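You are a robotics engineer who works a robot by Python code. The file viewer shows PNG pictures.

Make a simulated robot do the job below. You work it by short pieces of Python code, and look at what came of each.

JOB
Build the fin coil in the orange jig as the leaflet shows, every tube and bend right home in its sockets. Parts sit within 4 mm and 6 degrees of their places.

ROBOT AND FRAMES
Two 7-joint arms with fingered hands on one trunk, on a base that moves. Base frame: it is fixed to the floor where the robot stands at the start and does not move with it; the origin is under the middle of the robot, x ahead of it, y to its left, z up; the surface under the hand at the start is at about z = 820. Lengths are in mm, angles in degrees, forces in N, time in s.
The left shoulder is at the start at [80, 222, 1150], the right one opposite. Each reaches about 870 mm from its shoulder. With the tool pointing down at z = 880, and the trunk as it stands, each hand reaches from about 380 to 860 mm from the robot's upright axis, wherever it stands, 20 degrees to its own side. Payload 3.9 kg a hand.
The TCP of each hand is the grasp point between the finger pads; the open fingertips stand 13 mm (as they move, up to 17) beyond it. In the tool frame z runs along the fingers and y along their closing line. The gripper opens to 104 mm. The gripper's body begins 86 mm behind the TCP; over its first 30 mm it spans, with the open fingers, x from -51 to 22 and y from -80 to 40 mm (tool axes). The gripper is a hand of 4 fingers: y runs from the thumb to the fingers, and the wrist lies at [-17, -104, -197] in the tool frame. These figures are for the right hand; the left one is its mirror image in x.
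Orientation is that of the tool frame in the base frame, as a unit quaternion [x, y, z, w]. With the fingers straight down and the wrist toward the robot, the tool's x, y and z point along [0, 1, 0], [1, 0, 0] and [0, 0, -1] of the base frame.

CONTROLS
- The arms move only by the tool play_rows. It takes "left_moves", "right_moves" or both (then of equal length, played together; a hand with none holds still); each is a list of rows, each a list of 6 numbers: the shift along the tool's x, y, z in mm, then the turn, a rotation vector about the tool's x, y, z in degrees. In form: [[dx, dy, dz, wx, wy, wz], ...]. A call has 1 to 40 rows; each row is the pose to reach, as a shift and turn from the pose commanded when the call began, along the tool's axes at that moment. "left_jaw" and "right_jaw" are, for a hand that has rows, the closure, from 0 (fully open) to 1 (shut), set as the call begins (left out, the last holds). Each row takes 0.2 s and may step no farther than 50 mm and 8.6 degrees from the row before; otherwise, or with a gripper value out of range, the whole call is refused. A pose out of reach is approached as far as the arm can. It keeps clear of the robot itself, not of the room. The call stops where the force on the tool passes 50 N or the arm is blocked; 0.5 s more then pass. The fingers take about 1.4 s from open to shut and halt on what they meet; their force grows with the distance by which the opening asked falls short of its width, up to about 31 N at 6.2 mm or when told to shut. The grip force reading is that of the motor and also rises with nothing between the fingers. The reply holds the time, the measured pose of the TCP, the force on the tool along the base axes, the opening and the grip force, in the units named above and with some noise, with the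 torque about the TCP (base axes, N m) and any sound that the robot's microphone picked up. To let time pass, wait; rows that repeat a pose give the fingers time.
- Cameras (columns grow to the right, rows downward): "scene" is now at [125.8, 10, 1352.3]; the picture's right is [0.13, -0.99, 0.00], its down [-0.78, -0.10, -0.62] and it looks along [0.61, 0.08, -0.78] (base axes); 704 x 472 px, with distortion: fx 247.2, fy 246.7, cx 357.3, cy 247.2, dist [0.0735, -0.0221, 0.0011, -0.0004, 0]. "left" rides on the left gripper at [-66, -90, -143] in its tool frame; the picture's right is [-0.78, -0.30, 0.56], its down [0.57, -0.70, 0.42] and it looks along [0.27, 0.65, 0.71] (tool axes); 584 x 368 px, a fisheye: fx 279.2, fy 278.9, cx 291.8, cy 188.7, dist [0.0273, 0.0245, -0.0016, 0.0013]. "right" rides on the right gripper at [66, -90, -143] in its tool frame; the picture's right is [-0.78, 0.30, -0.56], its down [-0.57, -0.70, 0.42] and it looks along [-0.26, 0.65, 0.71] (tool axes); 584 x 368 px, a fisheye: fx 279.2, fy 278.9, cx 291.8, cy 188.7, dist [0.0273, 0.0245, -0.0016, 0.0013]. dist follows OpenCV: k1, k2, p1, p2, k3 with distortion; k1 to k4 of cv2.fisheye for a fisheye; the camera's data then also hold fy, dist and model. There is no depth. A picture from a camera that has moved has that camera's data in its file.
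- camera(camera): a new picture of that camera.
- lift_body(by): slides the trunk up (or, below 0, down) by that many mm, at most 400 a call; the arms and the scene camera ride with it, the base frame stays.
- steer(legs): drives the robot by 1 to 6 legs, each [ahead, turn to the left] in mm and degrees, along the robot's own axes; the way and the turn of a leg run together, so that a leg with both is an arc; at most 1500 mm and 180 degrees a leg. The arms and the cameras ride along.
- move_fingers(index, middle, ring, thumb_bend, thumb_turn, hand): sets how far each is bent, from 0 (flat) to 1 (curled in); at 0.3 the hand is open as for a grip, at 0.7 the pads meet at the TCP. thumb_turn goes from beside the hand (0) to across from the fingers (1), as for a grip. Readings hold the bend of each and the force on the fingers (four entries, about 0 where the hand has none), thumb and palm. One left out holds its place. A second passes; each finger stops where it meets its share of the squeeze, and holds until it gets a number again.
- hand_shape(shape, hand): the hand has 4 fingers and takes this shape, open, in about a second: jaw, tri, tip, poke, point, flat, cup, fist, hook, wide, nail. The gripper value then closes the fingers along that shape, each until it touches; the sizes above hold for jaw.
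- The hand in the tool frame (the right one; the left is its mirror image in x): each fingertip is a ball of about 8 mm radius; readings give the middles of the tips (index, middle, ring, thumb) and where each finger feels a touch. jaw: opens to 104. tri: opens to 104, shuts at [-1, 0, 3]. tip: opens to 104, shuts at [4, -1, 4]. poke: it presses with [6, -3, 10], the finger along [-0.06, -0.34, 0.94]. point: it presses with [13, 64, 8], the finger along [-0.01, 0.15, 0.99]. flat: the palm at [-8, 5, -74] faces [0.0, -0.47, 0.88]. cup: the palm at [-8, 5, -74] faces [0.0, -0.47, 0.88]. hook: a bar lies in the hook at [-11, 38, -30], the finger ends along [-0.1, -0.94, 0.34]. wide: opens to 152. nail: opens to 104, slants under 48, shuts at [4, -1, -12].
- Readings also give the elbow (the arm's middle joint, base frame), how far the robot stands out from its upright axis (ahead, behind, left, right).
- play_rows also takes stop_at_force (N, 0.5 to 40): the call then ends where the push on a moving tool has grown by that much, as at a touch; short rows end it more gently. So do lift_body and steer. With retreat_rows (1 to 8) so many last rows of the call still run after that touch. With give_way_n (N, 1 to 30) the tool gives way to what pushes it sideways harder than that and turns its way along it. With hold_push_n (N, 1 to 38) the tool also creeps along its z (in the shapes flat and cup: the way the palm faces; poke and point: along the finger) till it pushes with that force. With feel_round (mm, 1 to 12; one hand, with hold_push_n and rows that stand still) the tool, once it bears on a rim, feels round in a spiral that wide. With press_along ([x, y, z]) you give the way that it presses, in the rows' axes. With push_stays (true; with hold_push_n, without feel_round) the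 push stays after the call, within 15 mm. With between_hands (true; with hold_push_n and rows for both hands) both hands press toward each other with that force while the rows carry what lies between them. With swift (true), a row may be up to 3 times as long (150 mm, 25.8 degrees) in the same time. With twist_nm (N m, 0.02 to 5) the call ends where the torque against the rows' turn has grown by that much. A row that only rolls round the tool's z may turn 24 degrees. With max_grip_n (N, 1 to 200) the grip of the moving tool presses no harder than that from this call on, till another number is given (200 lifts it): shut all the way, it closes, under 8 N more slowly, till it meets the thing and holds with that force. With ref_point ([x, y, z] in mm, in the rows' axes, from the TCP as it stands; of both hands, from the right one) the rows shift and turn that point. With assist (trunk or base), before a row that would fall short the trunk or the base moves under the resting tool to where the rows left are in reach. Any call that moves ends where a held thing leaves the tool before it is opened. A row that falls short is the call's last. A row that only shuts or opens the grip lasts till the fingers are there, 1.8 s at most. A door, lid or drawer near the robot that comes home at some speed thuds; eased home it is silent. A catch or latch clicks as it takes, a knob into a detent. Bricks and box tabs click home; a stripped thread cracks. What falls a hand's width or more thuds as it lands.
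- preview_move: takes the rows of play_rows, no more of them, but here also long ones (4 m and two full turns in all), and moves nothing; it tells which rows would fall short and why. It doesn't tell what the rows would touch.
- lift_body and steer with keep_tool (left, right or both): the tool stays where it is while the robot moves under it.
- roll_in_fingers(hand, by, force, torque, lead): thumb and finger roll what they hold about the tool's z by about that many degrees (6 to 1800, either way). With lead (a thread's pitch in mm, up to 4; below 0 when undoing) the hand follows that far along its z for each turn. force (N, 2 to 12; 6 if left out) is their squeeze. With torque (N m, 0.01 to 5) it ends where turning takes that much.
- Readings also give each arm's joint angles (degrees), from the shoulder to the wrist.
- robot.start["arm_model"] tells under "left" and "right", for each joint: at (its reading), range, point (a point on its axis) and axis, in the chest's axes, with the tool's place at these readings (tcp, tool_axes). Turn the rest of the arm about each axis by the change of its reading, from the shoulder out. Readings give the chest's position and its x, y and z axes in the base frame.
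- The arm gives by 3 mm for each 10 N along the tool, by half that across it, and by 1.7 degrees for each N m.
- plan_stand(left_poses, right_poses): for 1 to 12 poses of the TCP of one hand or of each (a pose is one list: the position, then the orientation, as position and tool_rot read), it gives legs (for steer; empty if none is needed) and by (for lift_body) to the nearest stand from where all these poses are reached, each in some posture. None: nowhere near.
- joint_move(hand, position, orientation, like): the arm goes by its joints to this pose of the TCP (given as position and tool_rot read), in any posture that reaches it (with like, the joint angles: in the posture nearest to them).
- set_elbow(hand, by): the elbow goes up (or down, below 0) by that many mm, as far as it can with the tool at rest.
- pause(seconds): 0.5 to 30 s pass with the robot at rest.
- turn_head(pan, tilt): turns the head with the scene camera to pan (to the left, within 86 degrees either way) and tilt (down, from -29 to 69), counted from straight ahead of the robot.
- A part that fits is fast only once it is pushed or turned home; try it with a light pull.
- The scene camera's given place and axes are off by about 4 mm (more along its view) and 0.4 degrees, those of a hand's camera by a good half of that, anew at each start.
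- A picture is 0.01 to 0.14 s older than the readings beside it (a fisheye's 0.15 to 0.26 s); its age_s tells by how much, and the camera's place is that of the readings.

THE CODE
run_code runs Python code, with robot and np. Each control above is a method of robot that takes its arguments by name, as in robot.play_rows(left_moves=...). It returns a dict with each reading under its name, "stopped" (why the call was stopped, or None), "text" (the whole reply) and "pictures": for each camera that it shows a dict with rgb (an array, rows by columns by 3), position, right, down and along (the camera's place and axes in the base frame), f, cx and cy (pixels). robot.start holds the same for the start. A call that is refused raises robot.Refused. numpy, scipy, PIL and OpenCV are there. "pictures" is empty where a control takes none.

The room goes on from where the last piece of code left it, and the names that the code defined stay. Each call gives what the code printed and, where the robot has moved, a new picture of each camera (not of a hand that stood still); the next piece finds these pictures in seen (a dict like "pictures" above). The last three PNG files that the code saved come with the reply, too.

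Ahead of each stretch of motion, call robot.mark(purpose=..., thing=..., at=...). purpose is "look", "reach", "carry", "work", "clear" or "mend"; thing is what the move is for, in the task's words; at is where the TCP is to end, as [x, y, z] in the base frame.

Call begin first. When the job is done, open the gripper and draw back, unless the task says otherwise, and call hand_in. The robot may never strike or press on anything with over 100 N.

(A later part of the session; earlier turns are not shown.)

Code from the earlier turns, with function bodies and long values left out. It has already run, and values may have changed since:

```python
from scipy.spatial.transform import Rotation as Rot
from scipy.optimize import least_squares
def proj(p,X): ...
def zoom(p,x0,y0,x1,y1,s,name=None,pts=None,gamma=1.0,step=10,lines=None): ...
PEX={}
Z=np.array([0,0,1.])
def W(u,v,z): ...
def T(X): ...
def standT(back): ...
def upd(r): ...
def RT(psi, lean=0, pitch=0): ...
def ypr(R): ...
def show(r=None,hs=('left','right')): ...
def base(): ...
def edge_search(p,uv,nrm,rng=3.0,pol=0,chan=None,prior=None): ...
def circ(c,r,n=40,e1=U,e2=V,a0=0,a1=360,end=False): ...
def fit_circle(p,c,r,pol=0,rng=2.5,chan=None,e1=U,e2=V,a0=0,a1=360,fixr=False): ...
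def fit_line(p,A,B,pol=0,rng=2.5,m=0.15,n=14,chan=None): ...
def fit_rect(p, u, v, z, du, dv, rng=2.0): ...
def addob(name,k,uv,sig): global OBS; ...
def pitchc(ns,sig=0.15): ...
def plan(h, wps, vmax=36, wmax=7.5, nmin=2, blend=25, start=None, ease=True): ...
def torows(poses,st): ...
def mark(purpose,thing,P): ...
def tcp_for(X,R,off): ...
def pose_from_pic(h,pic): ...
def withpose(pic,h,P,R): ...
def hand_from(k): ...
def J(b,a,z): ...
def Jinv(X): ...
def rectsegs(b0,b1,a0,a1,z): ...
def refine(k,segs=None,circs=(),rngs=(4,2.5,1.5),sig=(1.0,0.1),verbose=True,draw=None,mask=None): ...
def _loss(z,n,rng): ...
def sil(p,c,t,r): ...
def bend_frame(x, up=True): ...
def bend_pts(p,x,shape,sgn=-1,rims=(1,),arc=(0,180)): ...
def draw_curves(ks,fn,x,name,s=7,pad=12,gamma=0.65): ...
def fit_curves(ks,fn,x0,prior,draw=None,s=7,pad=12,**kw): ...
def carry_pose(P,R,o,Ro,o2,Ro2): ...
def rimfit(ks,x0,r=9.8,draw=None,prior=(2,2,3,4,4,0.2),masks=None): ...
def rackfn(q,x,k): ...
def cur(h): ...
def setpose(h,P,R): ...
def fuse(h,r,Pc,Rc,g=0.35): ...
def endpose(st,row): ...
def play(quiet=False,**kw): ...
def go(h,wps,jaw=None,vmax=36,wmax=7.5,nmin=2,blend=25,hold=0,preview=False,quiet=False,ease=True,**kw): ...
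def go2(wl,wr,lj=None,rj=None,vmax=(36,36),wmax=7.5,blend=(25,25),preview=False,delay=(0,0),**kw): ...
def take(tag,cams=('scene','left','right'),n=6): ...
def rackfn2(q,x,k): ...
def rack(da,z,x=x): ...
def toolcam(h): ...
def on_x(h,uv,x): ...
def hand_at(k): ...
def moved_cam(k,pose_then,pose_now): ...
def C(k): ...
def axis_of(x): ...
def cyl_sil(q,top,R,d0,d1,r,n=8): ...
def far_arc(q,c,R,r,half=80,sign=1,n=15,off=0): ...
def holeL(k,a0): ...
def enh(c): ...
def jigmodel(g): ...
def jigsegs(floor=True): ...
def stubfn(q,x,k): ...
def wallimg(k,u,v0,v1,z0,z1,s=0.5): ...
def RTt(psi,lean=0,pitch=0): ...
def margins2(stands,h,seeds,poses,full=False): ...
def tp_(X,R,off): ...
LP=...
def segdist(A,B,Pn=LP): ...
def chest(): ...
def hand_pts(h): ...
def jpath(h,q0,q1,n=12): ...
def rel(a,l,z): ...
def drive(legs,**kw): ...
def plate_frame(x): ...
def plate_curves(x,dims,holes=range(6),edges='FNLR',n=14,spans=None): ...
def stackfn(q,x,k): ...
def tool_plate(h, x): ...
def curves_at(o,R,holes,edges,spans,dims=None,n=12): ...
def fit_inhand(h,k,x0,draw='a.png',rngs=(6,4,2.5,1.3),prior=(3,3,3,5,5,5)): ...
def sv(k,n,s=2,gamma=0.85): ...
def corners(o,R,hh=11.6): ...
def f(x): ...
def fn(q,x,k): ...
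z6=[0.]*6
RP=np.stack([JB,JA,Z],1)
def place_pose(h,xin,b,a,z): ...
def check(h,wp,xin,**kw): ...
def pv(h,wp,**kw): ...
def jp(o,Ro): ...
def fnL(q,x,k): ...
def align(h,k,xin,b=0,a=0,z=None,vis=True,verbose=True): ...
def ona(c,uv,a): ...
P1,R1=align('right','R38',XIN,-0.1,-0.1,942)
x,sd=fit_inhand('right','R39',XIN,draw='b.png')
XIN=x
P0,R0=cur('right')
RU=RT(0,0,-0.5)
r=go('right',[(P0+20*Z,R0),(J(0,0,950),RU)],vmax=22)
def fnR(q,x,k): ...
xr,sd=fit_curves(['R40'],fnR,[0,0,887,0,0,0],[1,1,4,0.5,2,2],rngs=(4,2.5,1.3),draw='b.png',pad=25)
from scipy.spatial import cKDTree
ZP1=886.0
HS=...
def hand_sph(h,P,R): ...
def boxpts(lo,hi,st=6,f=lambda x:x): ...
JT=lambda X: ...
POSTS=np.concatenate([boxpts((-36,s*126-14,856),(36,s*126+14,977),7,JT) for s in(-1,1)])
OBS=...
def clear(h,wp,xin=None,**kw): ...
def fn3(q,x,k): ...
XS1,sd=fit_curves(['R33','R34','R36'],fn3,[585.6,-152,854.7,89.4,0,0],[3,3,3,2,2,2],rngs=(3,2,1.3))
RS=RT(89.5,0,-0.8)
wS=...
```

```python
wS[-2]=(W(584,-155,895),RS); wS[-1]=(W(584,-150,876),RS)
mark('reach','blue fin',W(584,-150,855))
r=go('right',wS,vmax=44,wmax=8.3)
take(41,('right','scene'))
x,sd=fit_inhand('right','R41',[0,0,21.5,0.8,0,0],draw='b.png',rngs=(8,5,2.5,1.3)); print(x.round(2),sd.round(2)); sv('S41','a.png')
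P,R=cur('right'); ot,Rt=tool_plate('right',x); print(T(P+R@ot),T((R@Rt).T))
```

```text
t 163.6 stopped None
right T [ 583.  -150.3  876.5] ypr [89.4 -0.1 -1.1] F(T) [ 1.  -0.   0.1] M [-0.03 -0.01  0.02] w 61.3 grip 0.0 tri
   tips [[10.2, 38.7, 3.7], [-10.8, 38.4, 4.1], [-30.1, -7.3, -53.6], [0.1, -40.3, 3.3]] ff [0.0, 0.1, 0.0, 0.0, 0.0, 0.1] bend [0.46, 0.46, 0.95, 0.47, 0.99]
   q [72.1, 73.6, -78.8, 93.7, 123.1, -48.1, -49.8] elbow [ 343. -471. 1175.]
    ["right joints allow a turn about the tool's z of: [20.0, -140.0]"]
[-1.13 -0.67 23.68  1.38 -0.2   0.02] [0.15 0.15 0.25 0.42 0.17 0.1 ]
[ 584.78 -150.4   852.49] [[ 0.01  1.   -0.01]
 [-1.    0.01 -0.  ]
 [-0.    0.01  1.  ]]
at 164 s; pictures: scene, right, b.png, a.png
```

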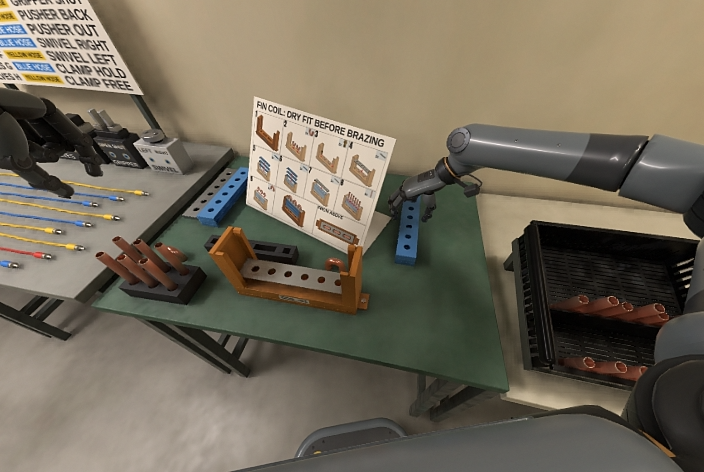

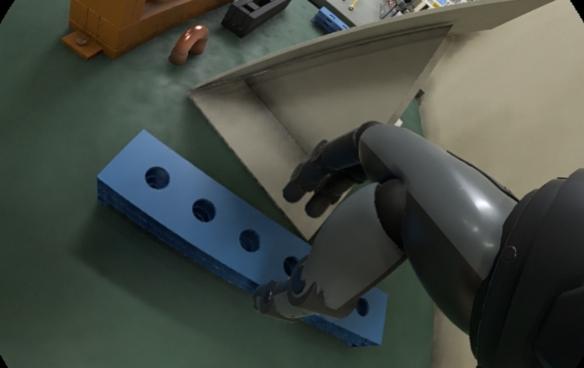

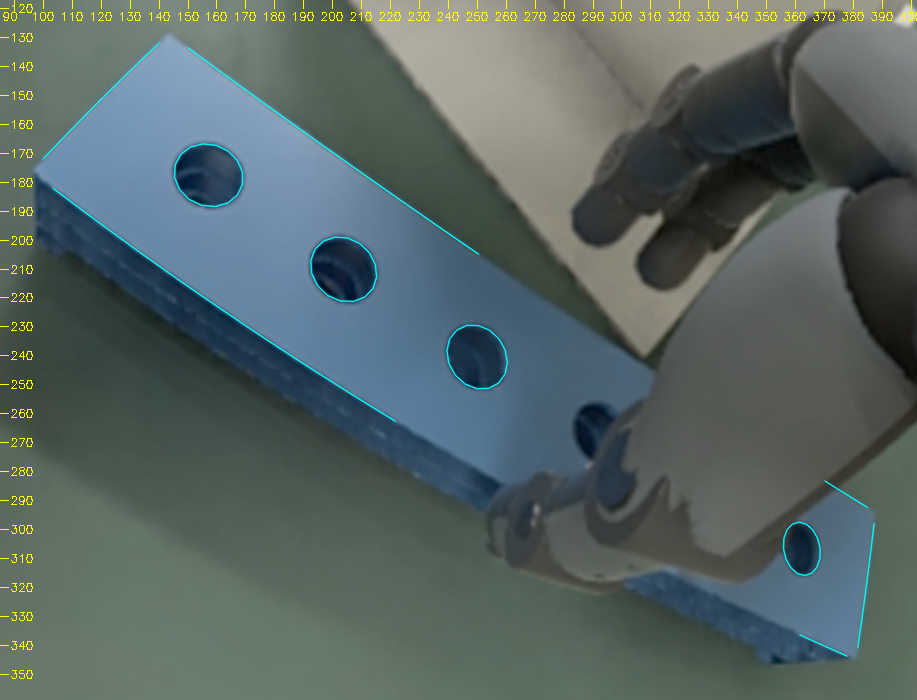

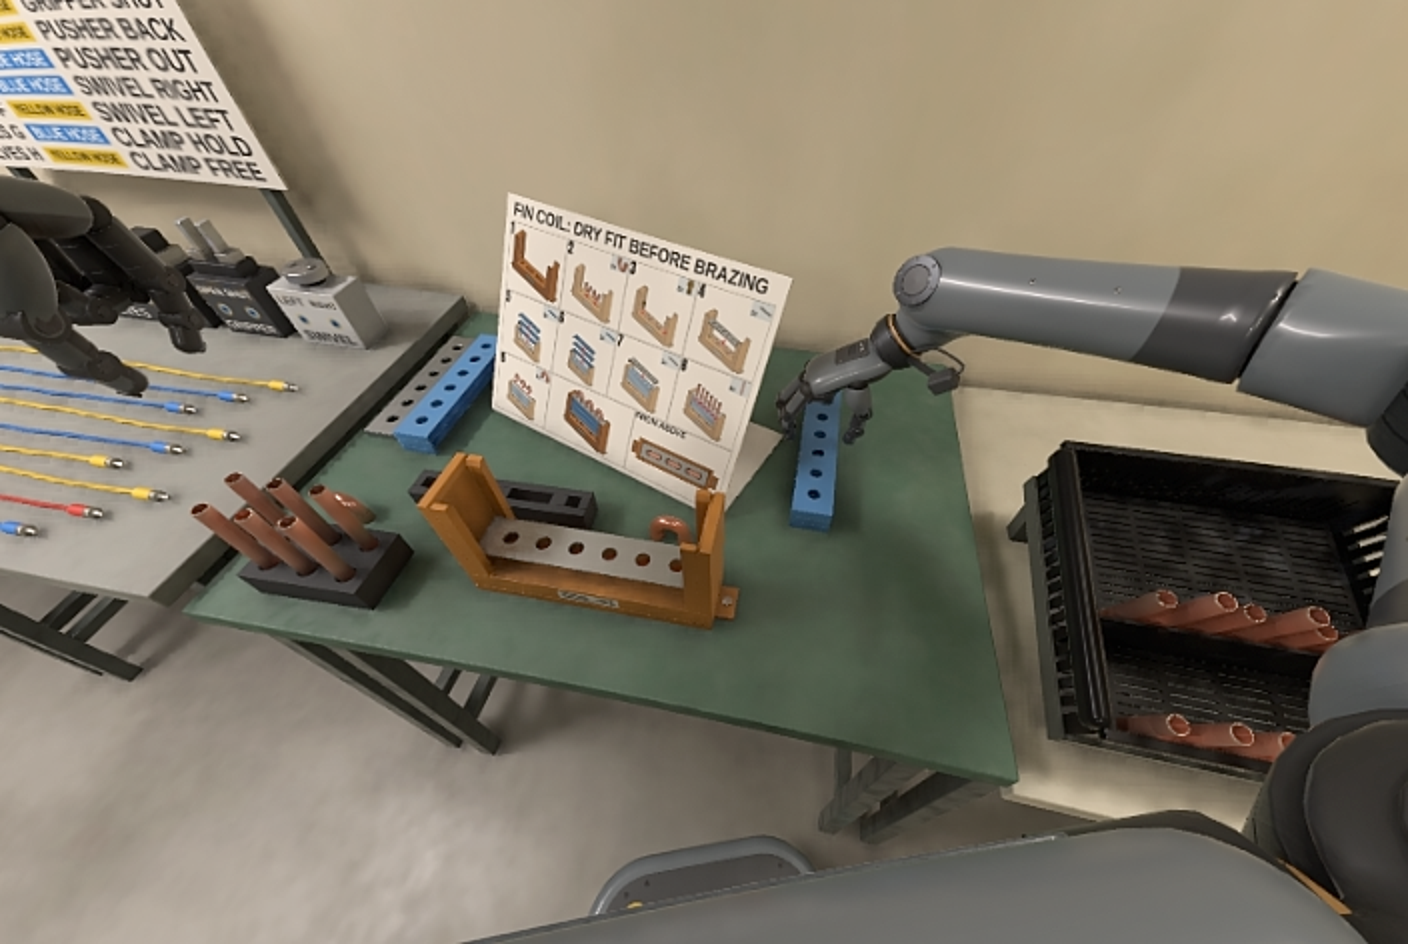

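```python
def grip_pose(h,x,xt):
    P,R=cur(h); ot,Rt=tool_plate(h,x); o,Ro=P+R@ot,R@Rt
    ea=Ro[:,1].copy(); ea[2]=0; ea/=np.linalg.norm(ea); Ro=np.stack([np.cross(ea,Z),ea,Z],1)
    o2,R2=tool_plate(h,xt); Rg=Ro@R2.T; return o-Rg@o2,Rg
XT=[-0.4,-1.2,-0.4,1.0,0,0]
PG,RG=grip_pose('right',x,XT); print(T(PG),ypr(RG))
r=go('right',[(PG,RG)],vmax=11,quiet=True)
r=play(right_moves=[z6]*5,right_jaw=1.0,max_grip_n=5)
take(42,('right',))
x,sd=fit_inhand('right','R42',XT,draw='b.png'); print(x.round(2),sd.round(2))
```

```text
[ 584.39 -149.19  852.11] [89.44  0.   -1.  ]
t 166.8 stopped None
right T [ 582.4 -149.4  854.7] ypr [89.3 -0.3 -1.2] F(T) [0.1 0.9 3.5] M [-0.04 -0.03  0.03] w 36.1 grip 5.1 tri
   tips [[9.6, 25.8, 3.6], [-11.9, 25.4, 4.4], [-29.8, -5.5, -61.3], [-0.7, -28.0, 3.2]] ff [3.1, 2.0, 0.0, 0.1, 5.8, 0.1] bend [0.56, 0.57, 1.0, 0.55, 1.0]
   q [70.0, 71.8, -78.9, 92.3, 122.1, -46.5, -50.9] elbow [ 342. -466. 1164.]
    ['left_mean force: [0.1, 0.38, 0.07]', 'right_mean force: [0.1, 0.01, 1.36]', 'right_touch: [[9.7, 26.4, -9.7], [-7.8, 22.6, 11.9], -, [0.2, -25.3, 3.7]]', "right joints allow a turn about the tool's z of: [20.0, -140.0]"]
[ 0.56 -3.31 -5.28 -4.89  1.43  1.3 ] [0.23 0.4  0.65 1.01 0.32 0.19]
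at 167 s; pictures: scene, right, b.png
```

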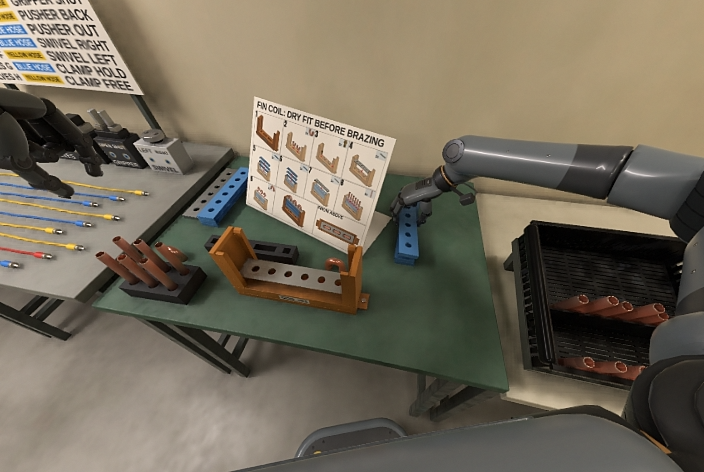

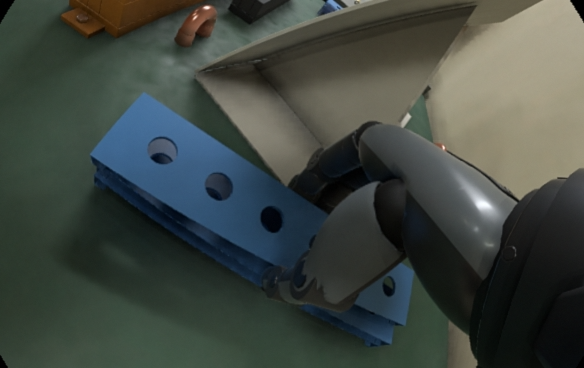

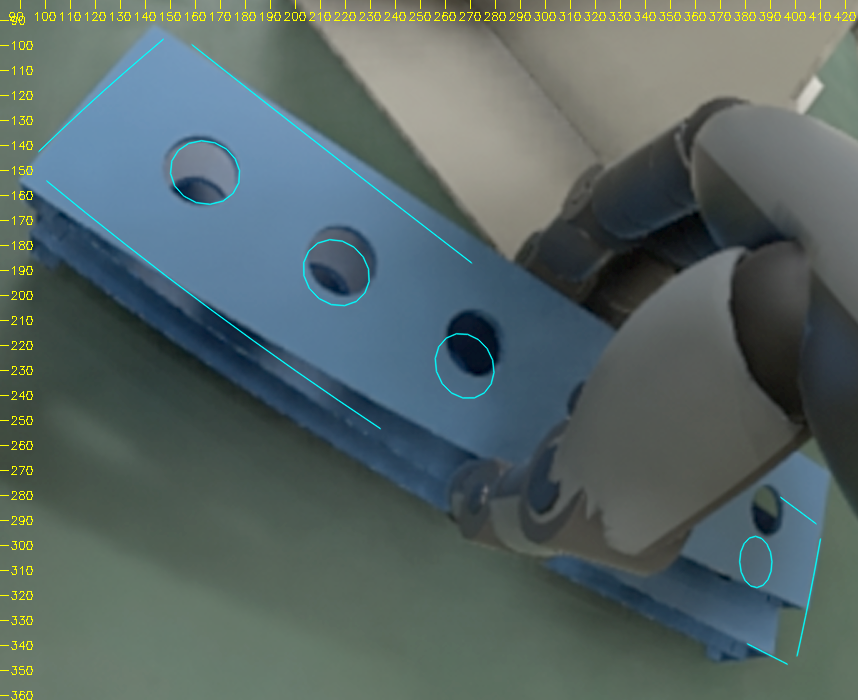

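```python
def fit_pts(h,obs,cor_={},x0=XT):
    q=dict(toolcam(h))
    def f(x):
        o,R=tool_plate(h,x); eb,ea,ez=R.T
        X=[o+(i-2.5)*38*ea for i in obs]+[o+sa*126.1*ea+sb*25.25*eb for sa,sb in cor_]
        return (proj(q,np.array(X))-np.array(list(obs.values())+list(cor_.values()))).ravel()
    so=least_squares(f,x0); print(so.x.round(1),so.fun.round(1)); return so.x
x=fit_pts('right',{5:(162,150),4:(218.5,185.5),3:(270.5,219),0:(389,286)},{(1,1):(144,92),(1,-1):(90,157),(-1,-1):(403,325)})
x,sd=fit_inhand('right','R42',x,draw='b.png',rngs=(3,2,1.3)); print(x.round(2),sd.round(2))
P,R=cur('right'); ot,Rt=tool_plate('right',x); print(T(corners(P+R@ot,R@Rt,11)).round(1))
take(42,('scene',)); zoom(C('S42'),370,175,450,275,10,'a.png',gamma=0.7); zoom(C('R42'),70,70,430,360,3.6,'c.png',gamma=0.6,step=20);
```

```text
[  1.5   4.7  -6.8 -12.3   1.2  -4.2] [-0.   0.7 -0.7  0.5  0.6 -0.5 -0.3 -0.3 -0.1 -0.4  0.3 -0.3  0.2  0.4]
[ 1.44  4.31 -7.92 -7.73  1.68 -4.36] [0.14 0.14 0.19 0.42 0.12 0.09]
[[ 710.1 -161.4  853.6]
 [ 709.8 -159.7  842.7]
 [ 458.6 -178.6  859.2]
 [ 458.2 -176.9  848.3]
 [ 706.9 -111.6  861.3]
 [ 706.6 -109.9  850.5]
 [ 455.4 -128.8  866.9]
 [ 455.  -127.1  856. ]]
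at 167 s; pictures: b.png, a.png, c.png
```

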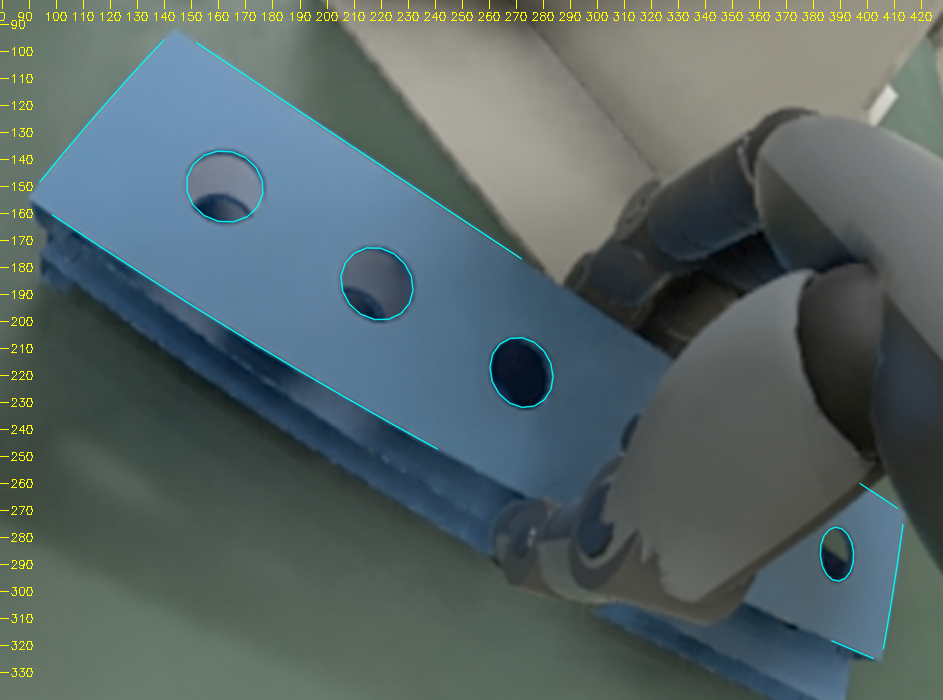

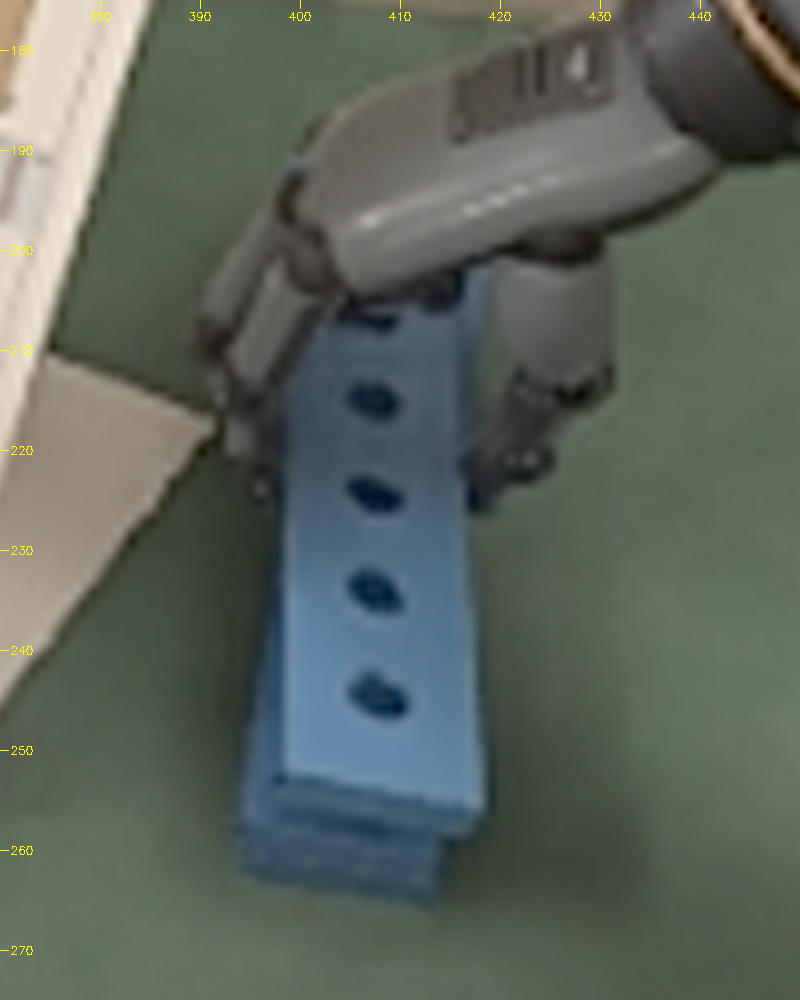

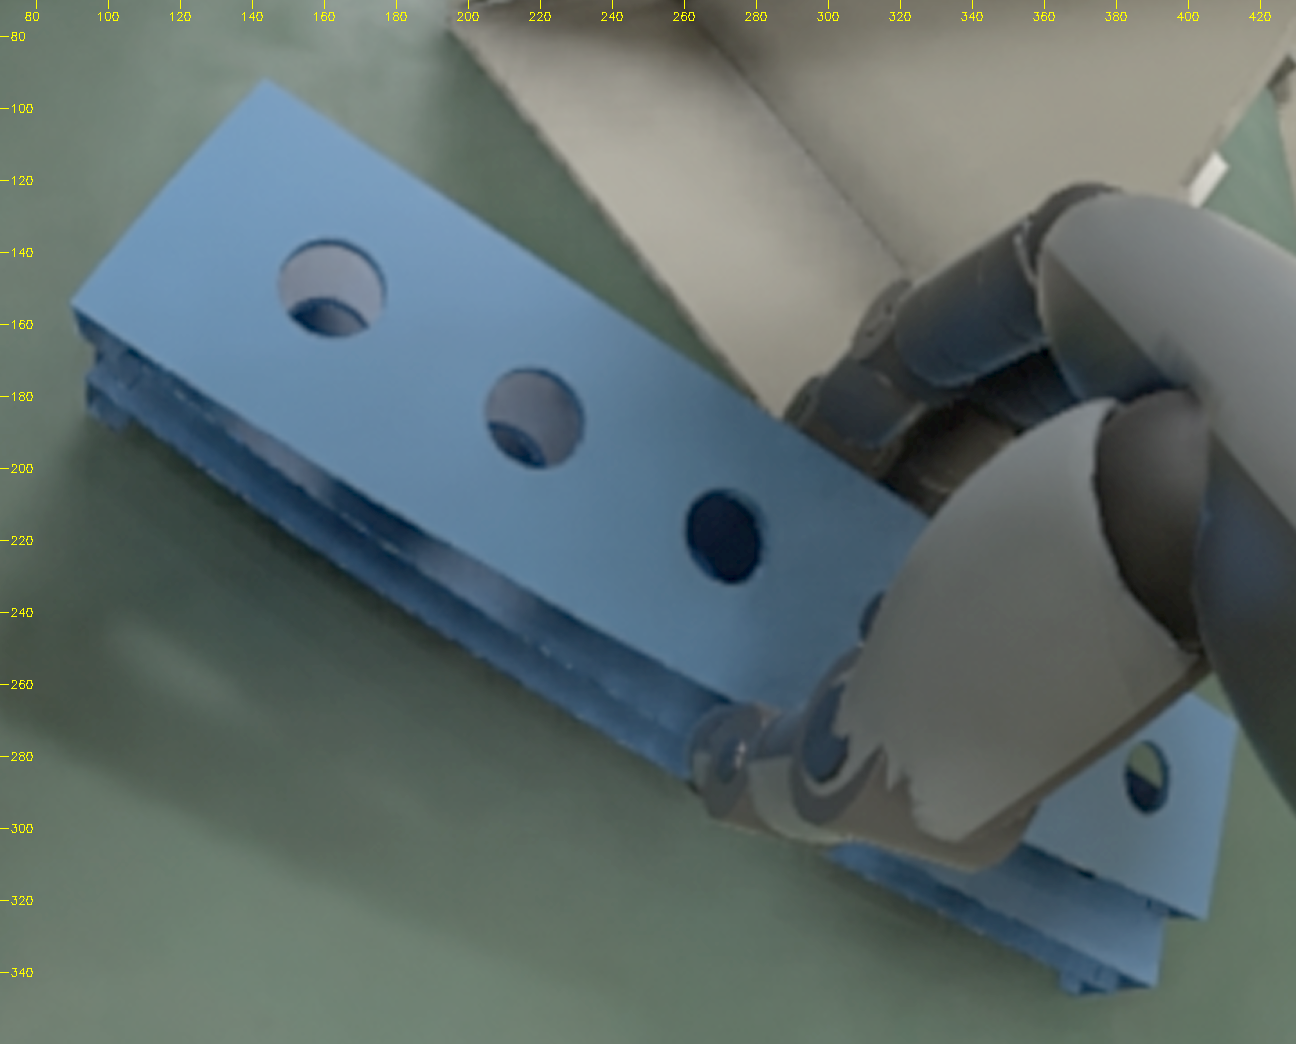

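```python
mark('mend','blue fin',W(584,-149,856))
P,R=cur('right')
r=go('right',[(P+1.5*Z,R)],jaw=0.38,hold=1)
take(43,('right',))
x,sd=fit_inhand('right','R43',[1,2,2,1,0,-3],draw='b.png',rngs=(8,5,2.5,1.3)); print(x.round(2),sd.round(2))
```

```text
t 168.6 stopped None
right T [ 585.2 -149.   852.2] ypr [89.3 -0.2 -1.2] F(T) [-0.4  0.6  0.4] M [-0.03 -0.03  0.  ] w 65.6 grip 0.1 tri
   tips [[9.6, 39.9, 3.6], [-11.1, 40.2, 4.0], [-30.9, -7.5, -54.2], [-0.1, -40.7, 3.9]] ff [0.0, 0.0, 0.0, 0.0, 0.0, 0.1] bend [0.45, 0.45, 0.95, 0.45, 0.99]
   q [69.8, 71.8, -78.8, 92.1, 122.2, -46.5, -51.1] elbow [ 339. -467. 1163.]
    ["right joints allow a turn about the tool's z of: [20.0, -140.0]"]
[ 1.86  2.57 -2.81  1.17  0.01 -5.15] [0.16 0.14 0.2  0.36 0.14 0.09]
at 169 s; pictures: scene, right, b.png
```

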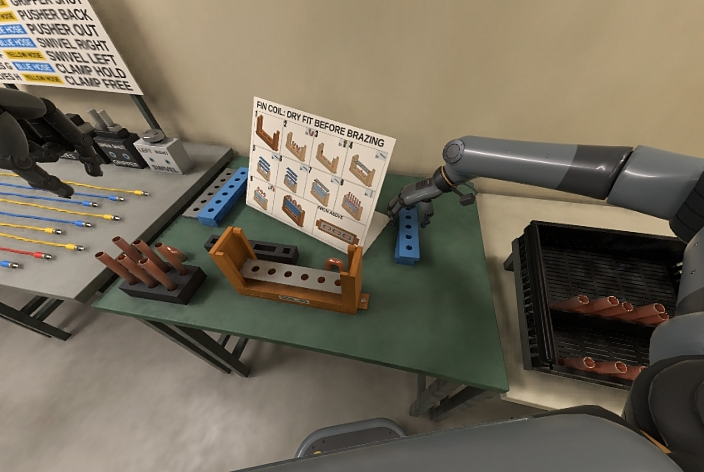

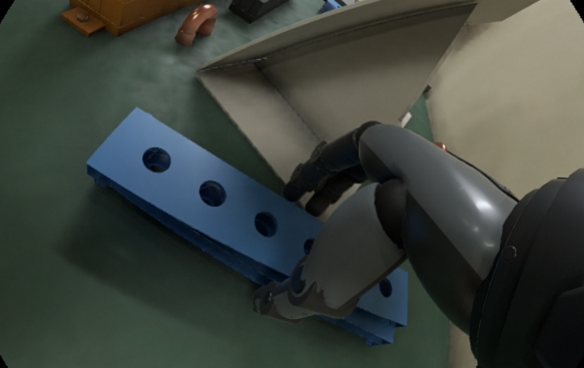

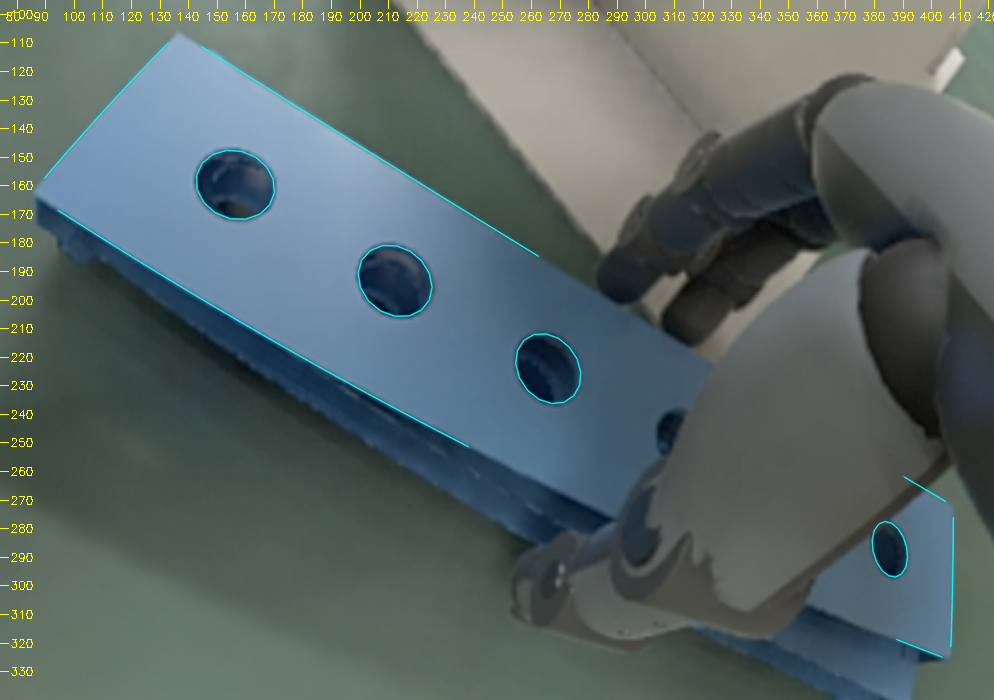

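```python
XT=[-0.4,-1.2,1.4,1.0,0,0]
PG,RG=grip_pose('right',x,XT); print(T(PG),ypr(RG))
r=go('right',[(PG,RG)],vmax=11,quiet=True)
r=play(right_moves=[z6]*5,right_jaw=1.0,max_grip_n=5)
take(44,('right',))
x,sd=fit_inhand('right','R44',XT,draw='b.png'); print(x.round(2),sd.round(2))
```

```text
[ 582.19 -145.5   857.48] [94.52  0.   -1.  ]
t 171.5 stopped None
right T [ 581.8 -146.2  858.4] ypr [94.5 -0.1 -1. ] F(T) [ 0.5  0.5 -0.7] M [ 0.01 -0.01  0.01] w 45.0 grip 5.1 tri
   tips [[8.7, 28.6, 3.8], [-11.7, 28.8, 4.1], [-29.7, -7.1, -59.8], [-0.5, -33.9, 2.2]] ff [2.8, 2.5, 0.1, 0.0, 5.2, 0.0] bend [0.54, 0.54, 0.99, 0.51, 1.0]
   q [70.3, 70.3, -78.1, 89.9, 124.6, -50.3, -56.8] elbow [ 348. -462. 1166.]
    ['left_mean force: [-0.14, -0.05, 0.1]', 'right_mean force: [0.01, 0.12, -0.17]', 'right_touch: [[9.2, 23.0, 4.0], [-11.3, 23.2, 3.5], -, [-0.1, -27.1, 3.3]]', "right joints allow a turn about the tool's z of: [30.0, -130.0]"]
[-0.68 -0.02  1.61  1.32  0.19 -0.05] [0.19 0.16 0.22 0.34 0.16 0.11]
at 172 s; pictures: scene, right, b.png
```

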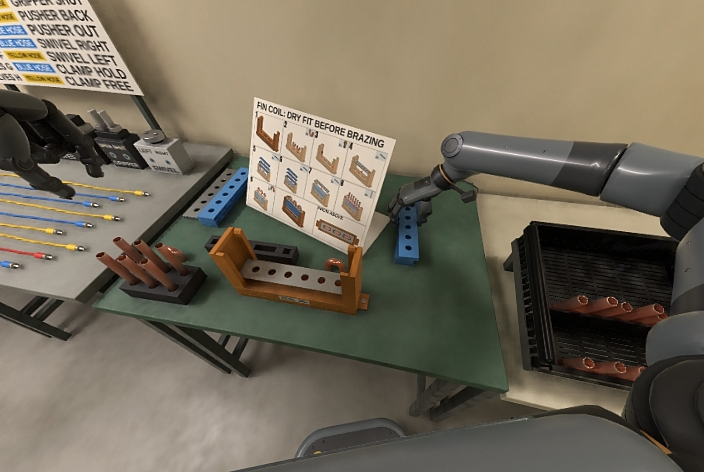

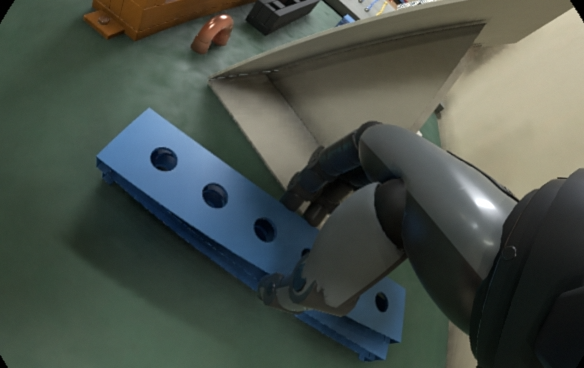

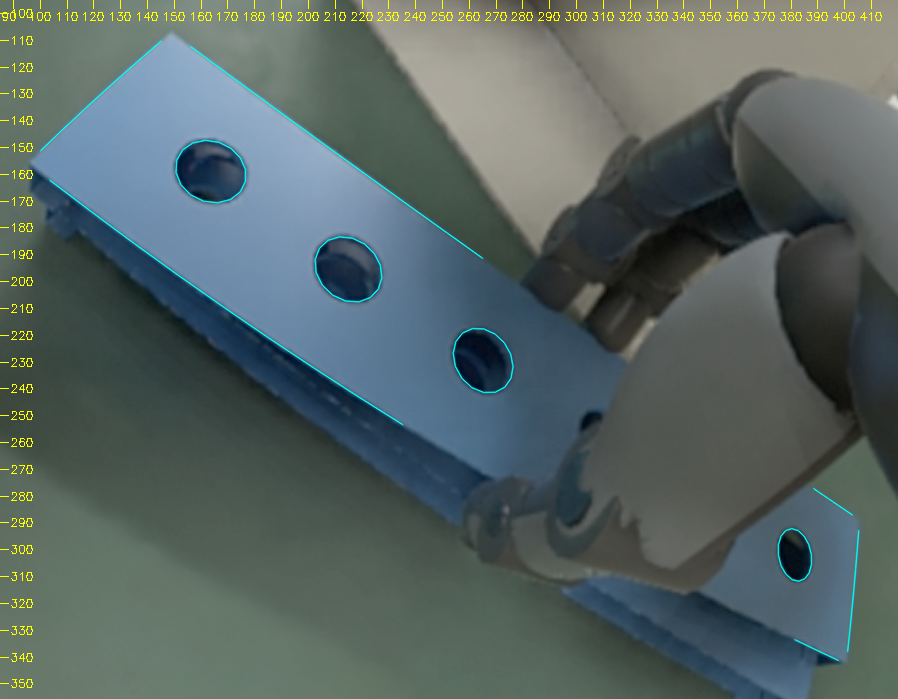

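```python
XIN=x.copy(); P0,R0=cur('right')
def carry_right(xin,zh=997,run=True):
    P0,R0=cur('right'); PJ,RJh=place_pose('right',xin,-0.5,-0.8,zh)
    wp=[(P0+30*Z,R0),(W(560,-175,925),RT(80,0,-1)),(W(503,-175,978),RT(53,0,-1)),(W(428,-55,1008),RT(20,0,-1)),(W(356,62,1008),RT(3,0,-1)),(PJ,RJh)]
    ok=clear('right',wp,xin,vmax=34,blend=20)
    if ok and run:
        poses,st=plan('right',wp,34,7.5,blend=20); poses=[(P0+6*Z,R0)]+poses; rows=torows(poses,st); rows.append(rows[-1])
        return play(right_moves=rows)
Z1=ZP1+11.6
mark('carry','blue fin',J(0,0,Z1+2))
r=carry_right(XIN,run=False)
```

```text
18 every row is in reach {'leaf': (31, 'row', 8, 'part', 2), 'post': (5, 'row', 8, 'part', 54), 'tubes': (135, 'row', 17, 'part', 54)}
at 172 s; pictures: scene
```

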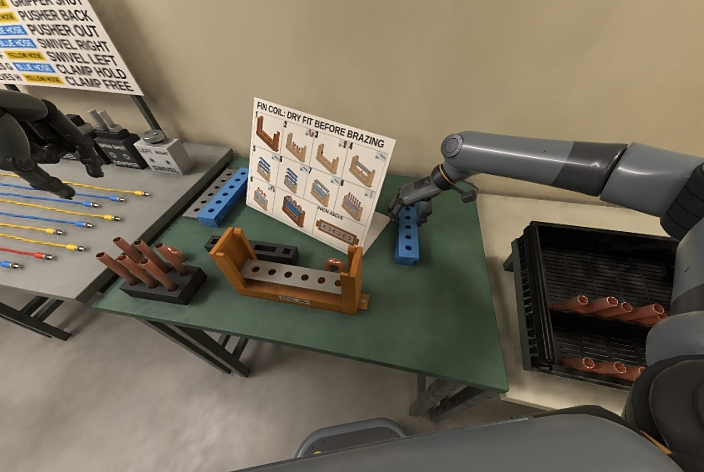

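```python
def carry_right(xin,zh=999,run=True):
    P0,R0=cur('right'); PJ,RJh=place_pose('right',xin,-0.5,-0.8,zh)
    wp=[(P0+34*Z,R0),(W(558,-178,945),RT(80,0,-1)),(W(500,-172,1004),RT(53,0,-1)),(W(428,-55,1016),RT(20,0,-1)),(W(356,62,1013),RT(3,0,-1)),(PJ,RJh)]
    ok=clear('right',wp,xin,vmax=34,blend=20)
    if ok and run:
        poses,st=plan('right',wp,34,7.5,blend=20); poses=[(P0+6*Z,R0)]+poses; rows=torows(poses,st); rows.append(rows[-1])
        return play(right_moves=rows)
r=carry_right(XIN)
if r is not None:
    take(45,('right',))
    x,sd=fit_inhand('right','R45',XIN,draw='b.png'); print(x.round(2),sd.round(2)); XIN=x
    refine('R45'); align('right','R45',XIN);
```

```text
18 every row is in reach {'leaf': (33, 'row', 4, 'part', 4), 'post': (11, 'row', 17, 'part', 53), 'tubes': (135, 'row', 17, 'part', 54)}
t 176.0 stopped None
right T [ 335.7   86.1 1001.8] ypr [-0.4 -0.5 -1.4] F(T) [ 0.6 -0.3  0.4] M [ 0.01 -0.01 -0.03] w 45.1 grip 5.2 tri
   tips [[8.7, 28.6, 3.8], [-11.7, 28.8, 4.1], [-30.1, -5.2, -62.9], [-0.5, -33.9, 2.2]] ff [2.8, 2.4, 0.0, 0.0, 5.3, 0.0] bend [0.54, 0.54, 1.0, 0.51, 1.0]
   q [101.9, 33.3, -82.6, 123.6, 70.5, -101.1, 129.3] elbow [ 369. -247. 1242.]
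    ['right_touch: [[8.9, 23.1, 3.7], [-11.8, 24.2, 4.6], -, [-0.1, -26.9, 3.1]]', "right joints allow a turn about the tool's z of: [60.0, -280.0]"]
[-0.49 -0.14  1.86  1.44  0.63  0.06] [0.13 0.15 0.21 0.34 0.13 0.1 ]
R45 ex [-1.61  1.21  0.06  0.1   0.03 -0.08] inl 124 / 189 med 0.34
plate in jig [ -0.5   -0.51 998.09  -0.1   -0.     0.12]
at 176 s; pictures: scene, right, b.png
```

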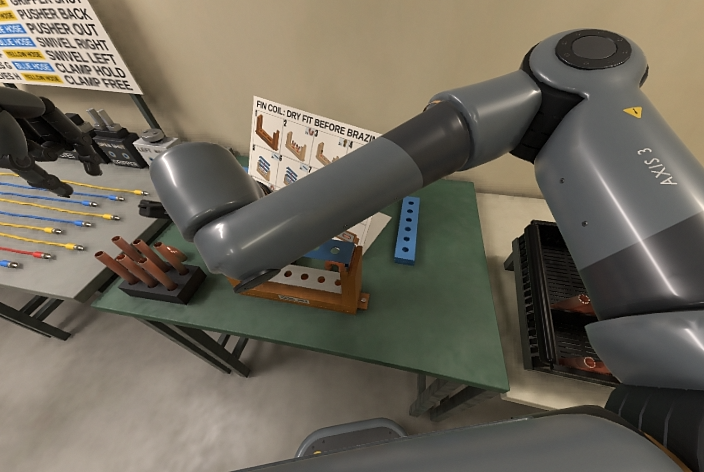

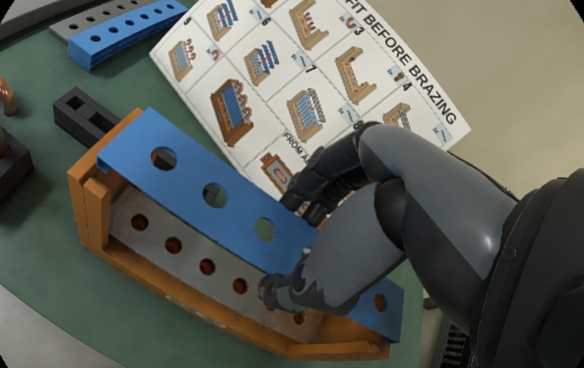

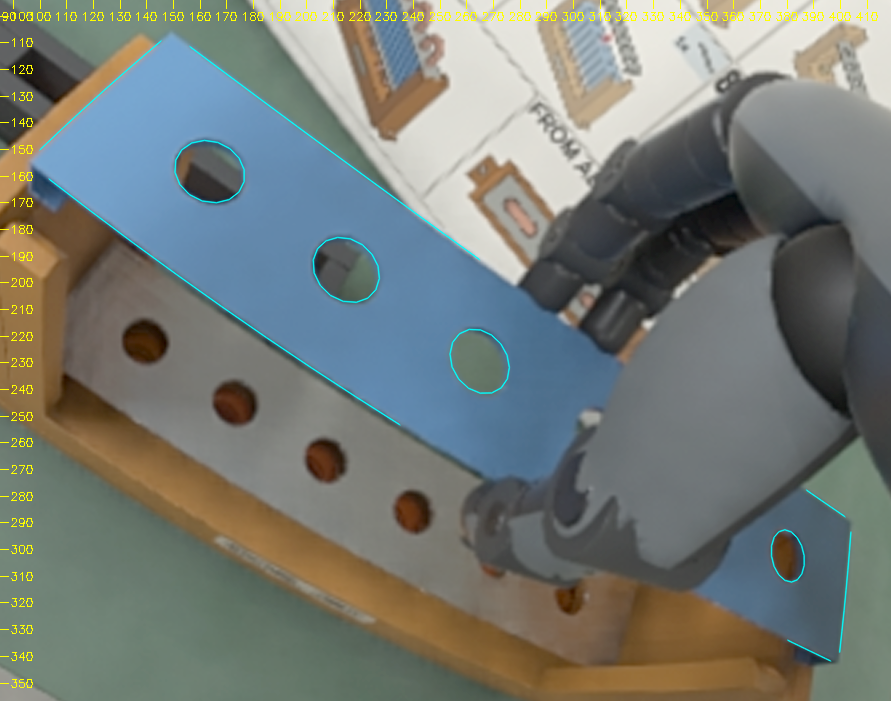

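```python
PEX.pop('R45',None); refine('R45',segs=jigsegs(False),draw='a.png')
def lower(h,k,xin,zt,b=0,a=0):
    P1,R1=align(h,k,xin,b,a,993)
    zs=[993,985,976,966,952]; z=952
    while z-zt>22: z-=16; zs.append(z)
    zs+= [zt+(z-zt)*0.45,zt+1.5,zt+0.3] if z-zt>8 else [zt+1.5,zt+0.3]
    poses=[(P1+(z_-993)*Z,R1) for z_ in zs]; rows=torows(poses,cur(h)); rows.append(rows[-1])
    return play(**{h+'_moves':rows})
P1,R1=align('right','R45',XIN)
print(T(P1),T(cur('right')[0]))
```

```text
R45 ex [-1.58  1.07  0.43  0.   -0.06 -0.05] inl 71 / 94 med 0.16
plate in jig [ -0.48  -0.45 997.65  -0.13   0.11   0.18]
[ 334.8    86.45 1001.02] [ 334.32   85.99 1001.03]
at 176 s; pictures: a.png
```

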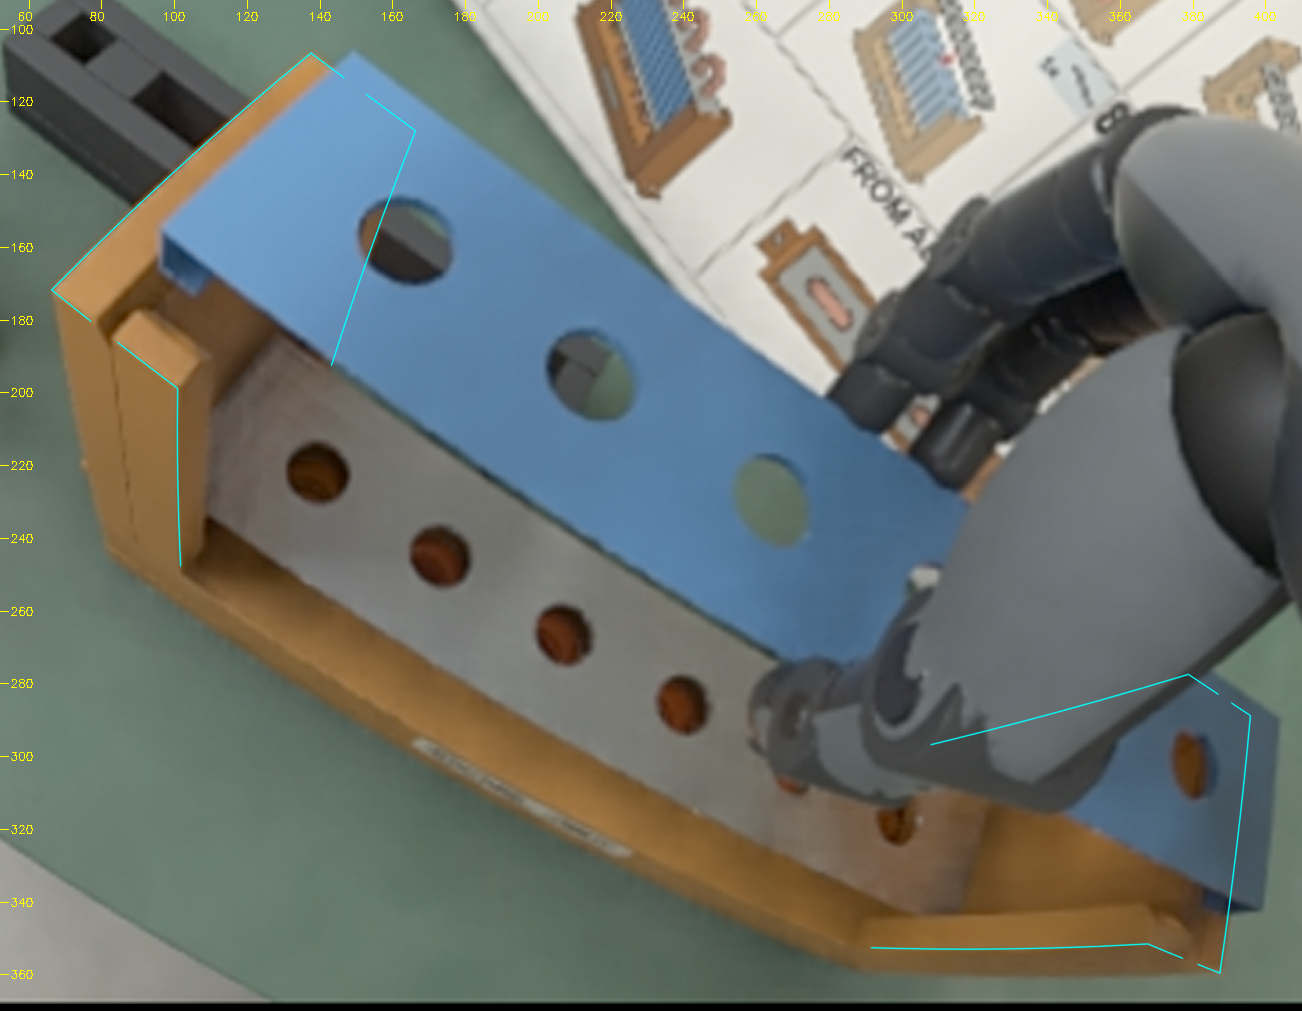

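```python
r=lower('right','R45',XIN,Z1,-0.15,-0.1)
take(46,('right',))
x,sd=fit_inhand('right','R46',XIN,draw='b.png'); print(x.round(2),sd.round(2)); XIN=x
refine('R46',segs=jigsegs(False)); align('right','R46',XIN);
```

```text
plate in jig [ -0.48  -0.45 997.65  -0.13   0.11   0.18]
t 178.6 stopped None
right T [333.3  86.9 899.6] ypr [-0.4 -0.5 -1.4] F(T) [1.1 0.2 0.1] M [ 0.01 -0.01 -0.03] w 32.2 grip 5.3 tri
   tips [[9.2, 21.8, 4.3], [-10.6, 20.2, 3.5], [-29.9, -5.2, -62.7], [-0.4, -24.8, 1.7]] ff [3.7, 0.2, 0.0, 0.1, 4.0, 0.0] bend [0.59, 0.61, 1.0, 0.56, 1.0]
   q [95.2, 27.9, -94.3, 121.2, 58.7, -95.5, 135.2] elbow [ 374. -230. 1194.]
    ['right_touch: [[10.4, 24.7, -10.6], -, -, [-0.3, -25.1, -14.8]]', "right joints allow a turn about the tool's z of: [50.0, -100.0]"]
[ 0.34  1.25  1.93 -5.34  0.94 -0.89] [0.4  0.44 0.59 1.15 0.41 0.3 ]
R46 ex [-1.    0.06 -0.5   0.04 -0.1   0.07] inl 68 / 91 med 0.19
plate in jig [  0.48   1.89 897.75   0.77  -6.71   0.54]
at 179 s; pictures: scene, right, b.png
```

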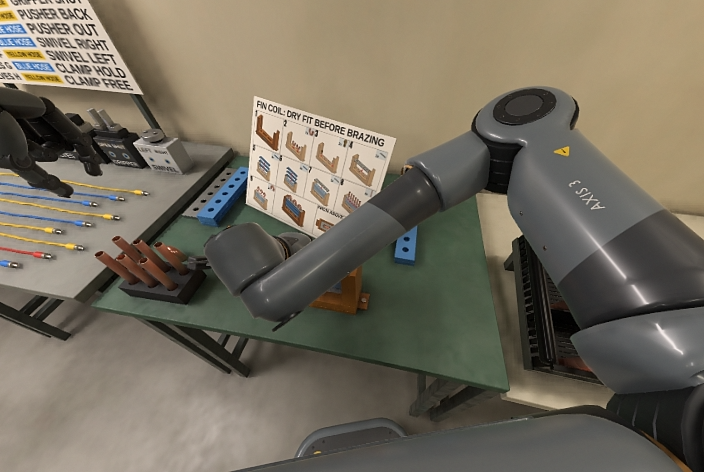

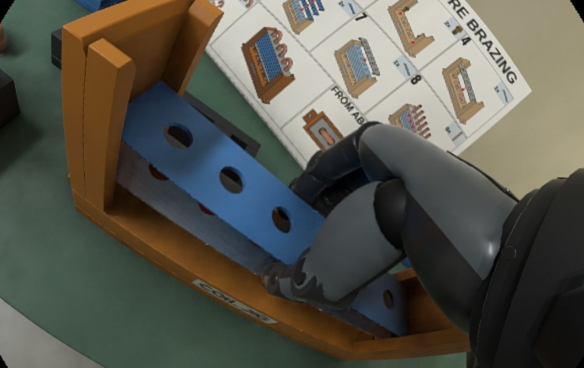

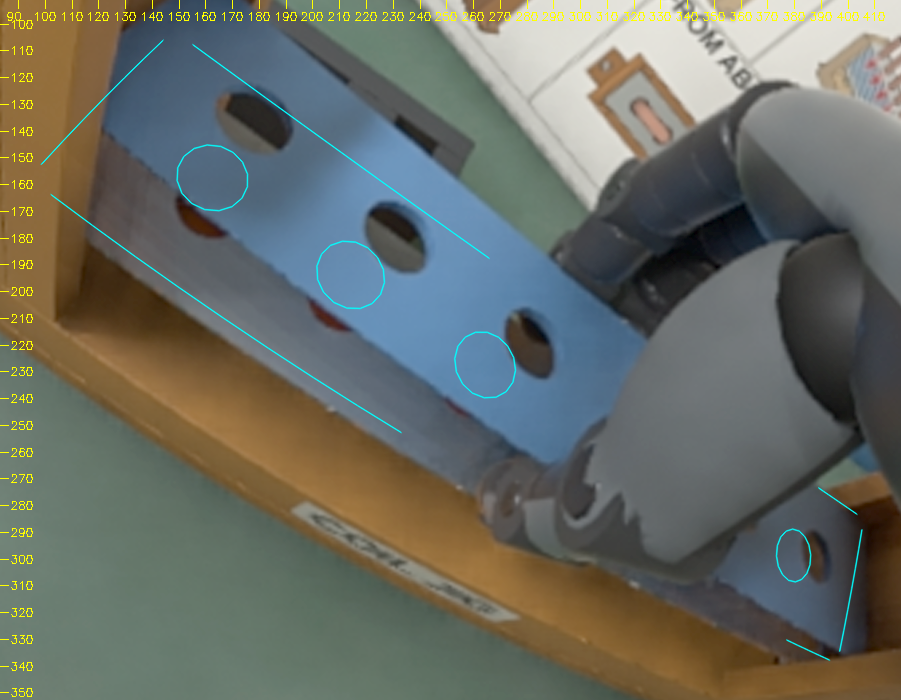

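```python
x=fit_pts('right',{5:(178.5,136.5),4:(231,179.5),3:(281.5,219),0:(389,299)},{(1,1):(163,80),(-1,1):(407,286)})
x,sd=fit_inhand('right','R46',x,draw='b.png',rngs=(3,2,1.3)); print(x.round(2),sd.round(2))
Pv,Rv=hand_from('R46'); ot,Rt=tool_plate('right',x); print(jp(Pv+Rv@ot,Rv@Rt)); print(Jinv(corners(Pv+Rv@ot,Rv@Rt)).round(1))
```

```text
[ -2.4   2.7 -12.1   2.9   5.3   0. ] [-0.3 -0.4  0.7  0.1  0.2 -0.1 -1.1 -0.5 -0.4  0.4  0.8  0.6]
[ -2.16   1.81 -13.47   5.85   5.76  -0.32] [0.15 0.2  0.23 0.35 0.14 0.13]
[  0.67  -0.52 913.17   0.46   4.46   5.44]
[[ -24.4 -126.3  903.2]
 [ -25.3 -125.2  891.7]
 [ -24.6  124.8  927.1]
 [ -25.5  125.9  915.5]
 [  25.9 -125.9  899.3]
 [  25.  -124.8  887.8]
 [  25.8  125.2  923.1]
 [  24.9  126.3  911.6]]
at 179 s; pictures: b.png
```

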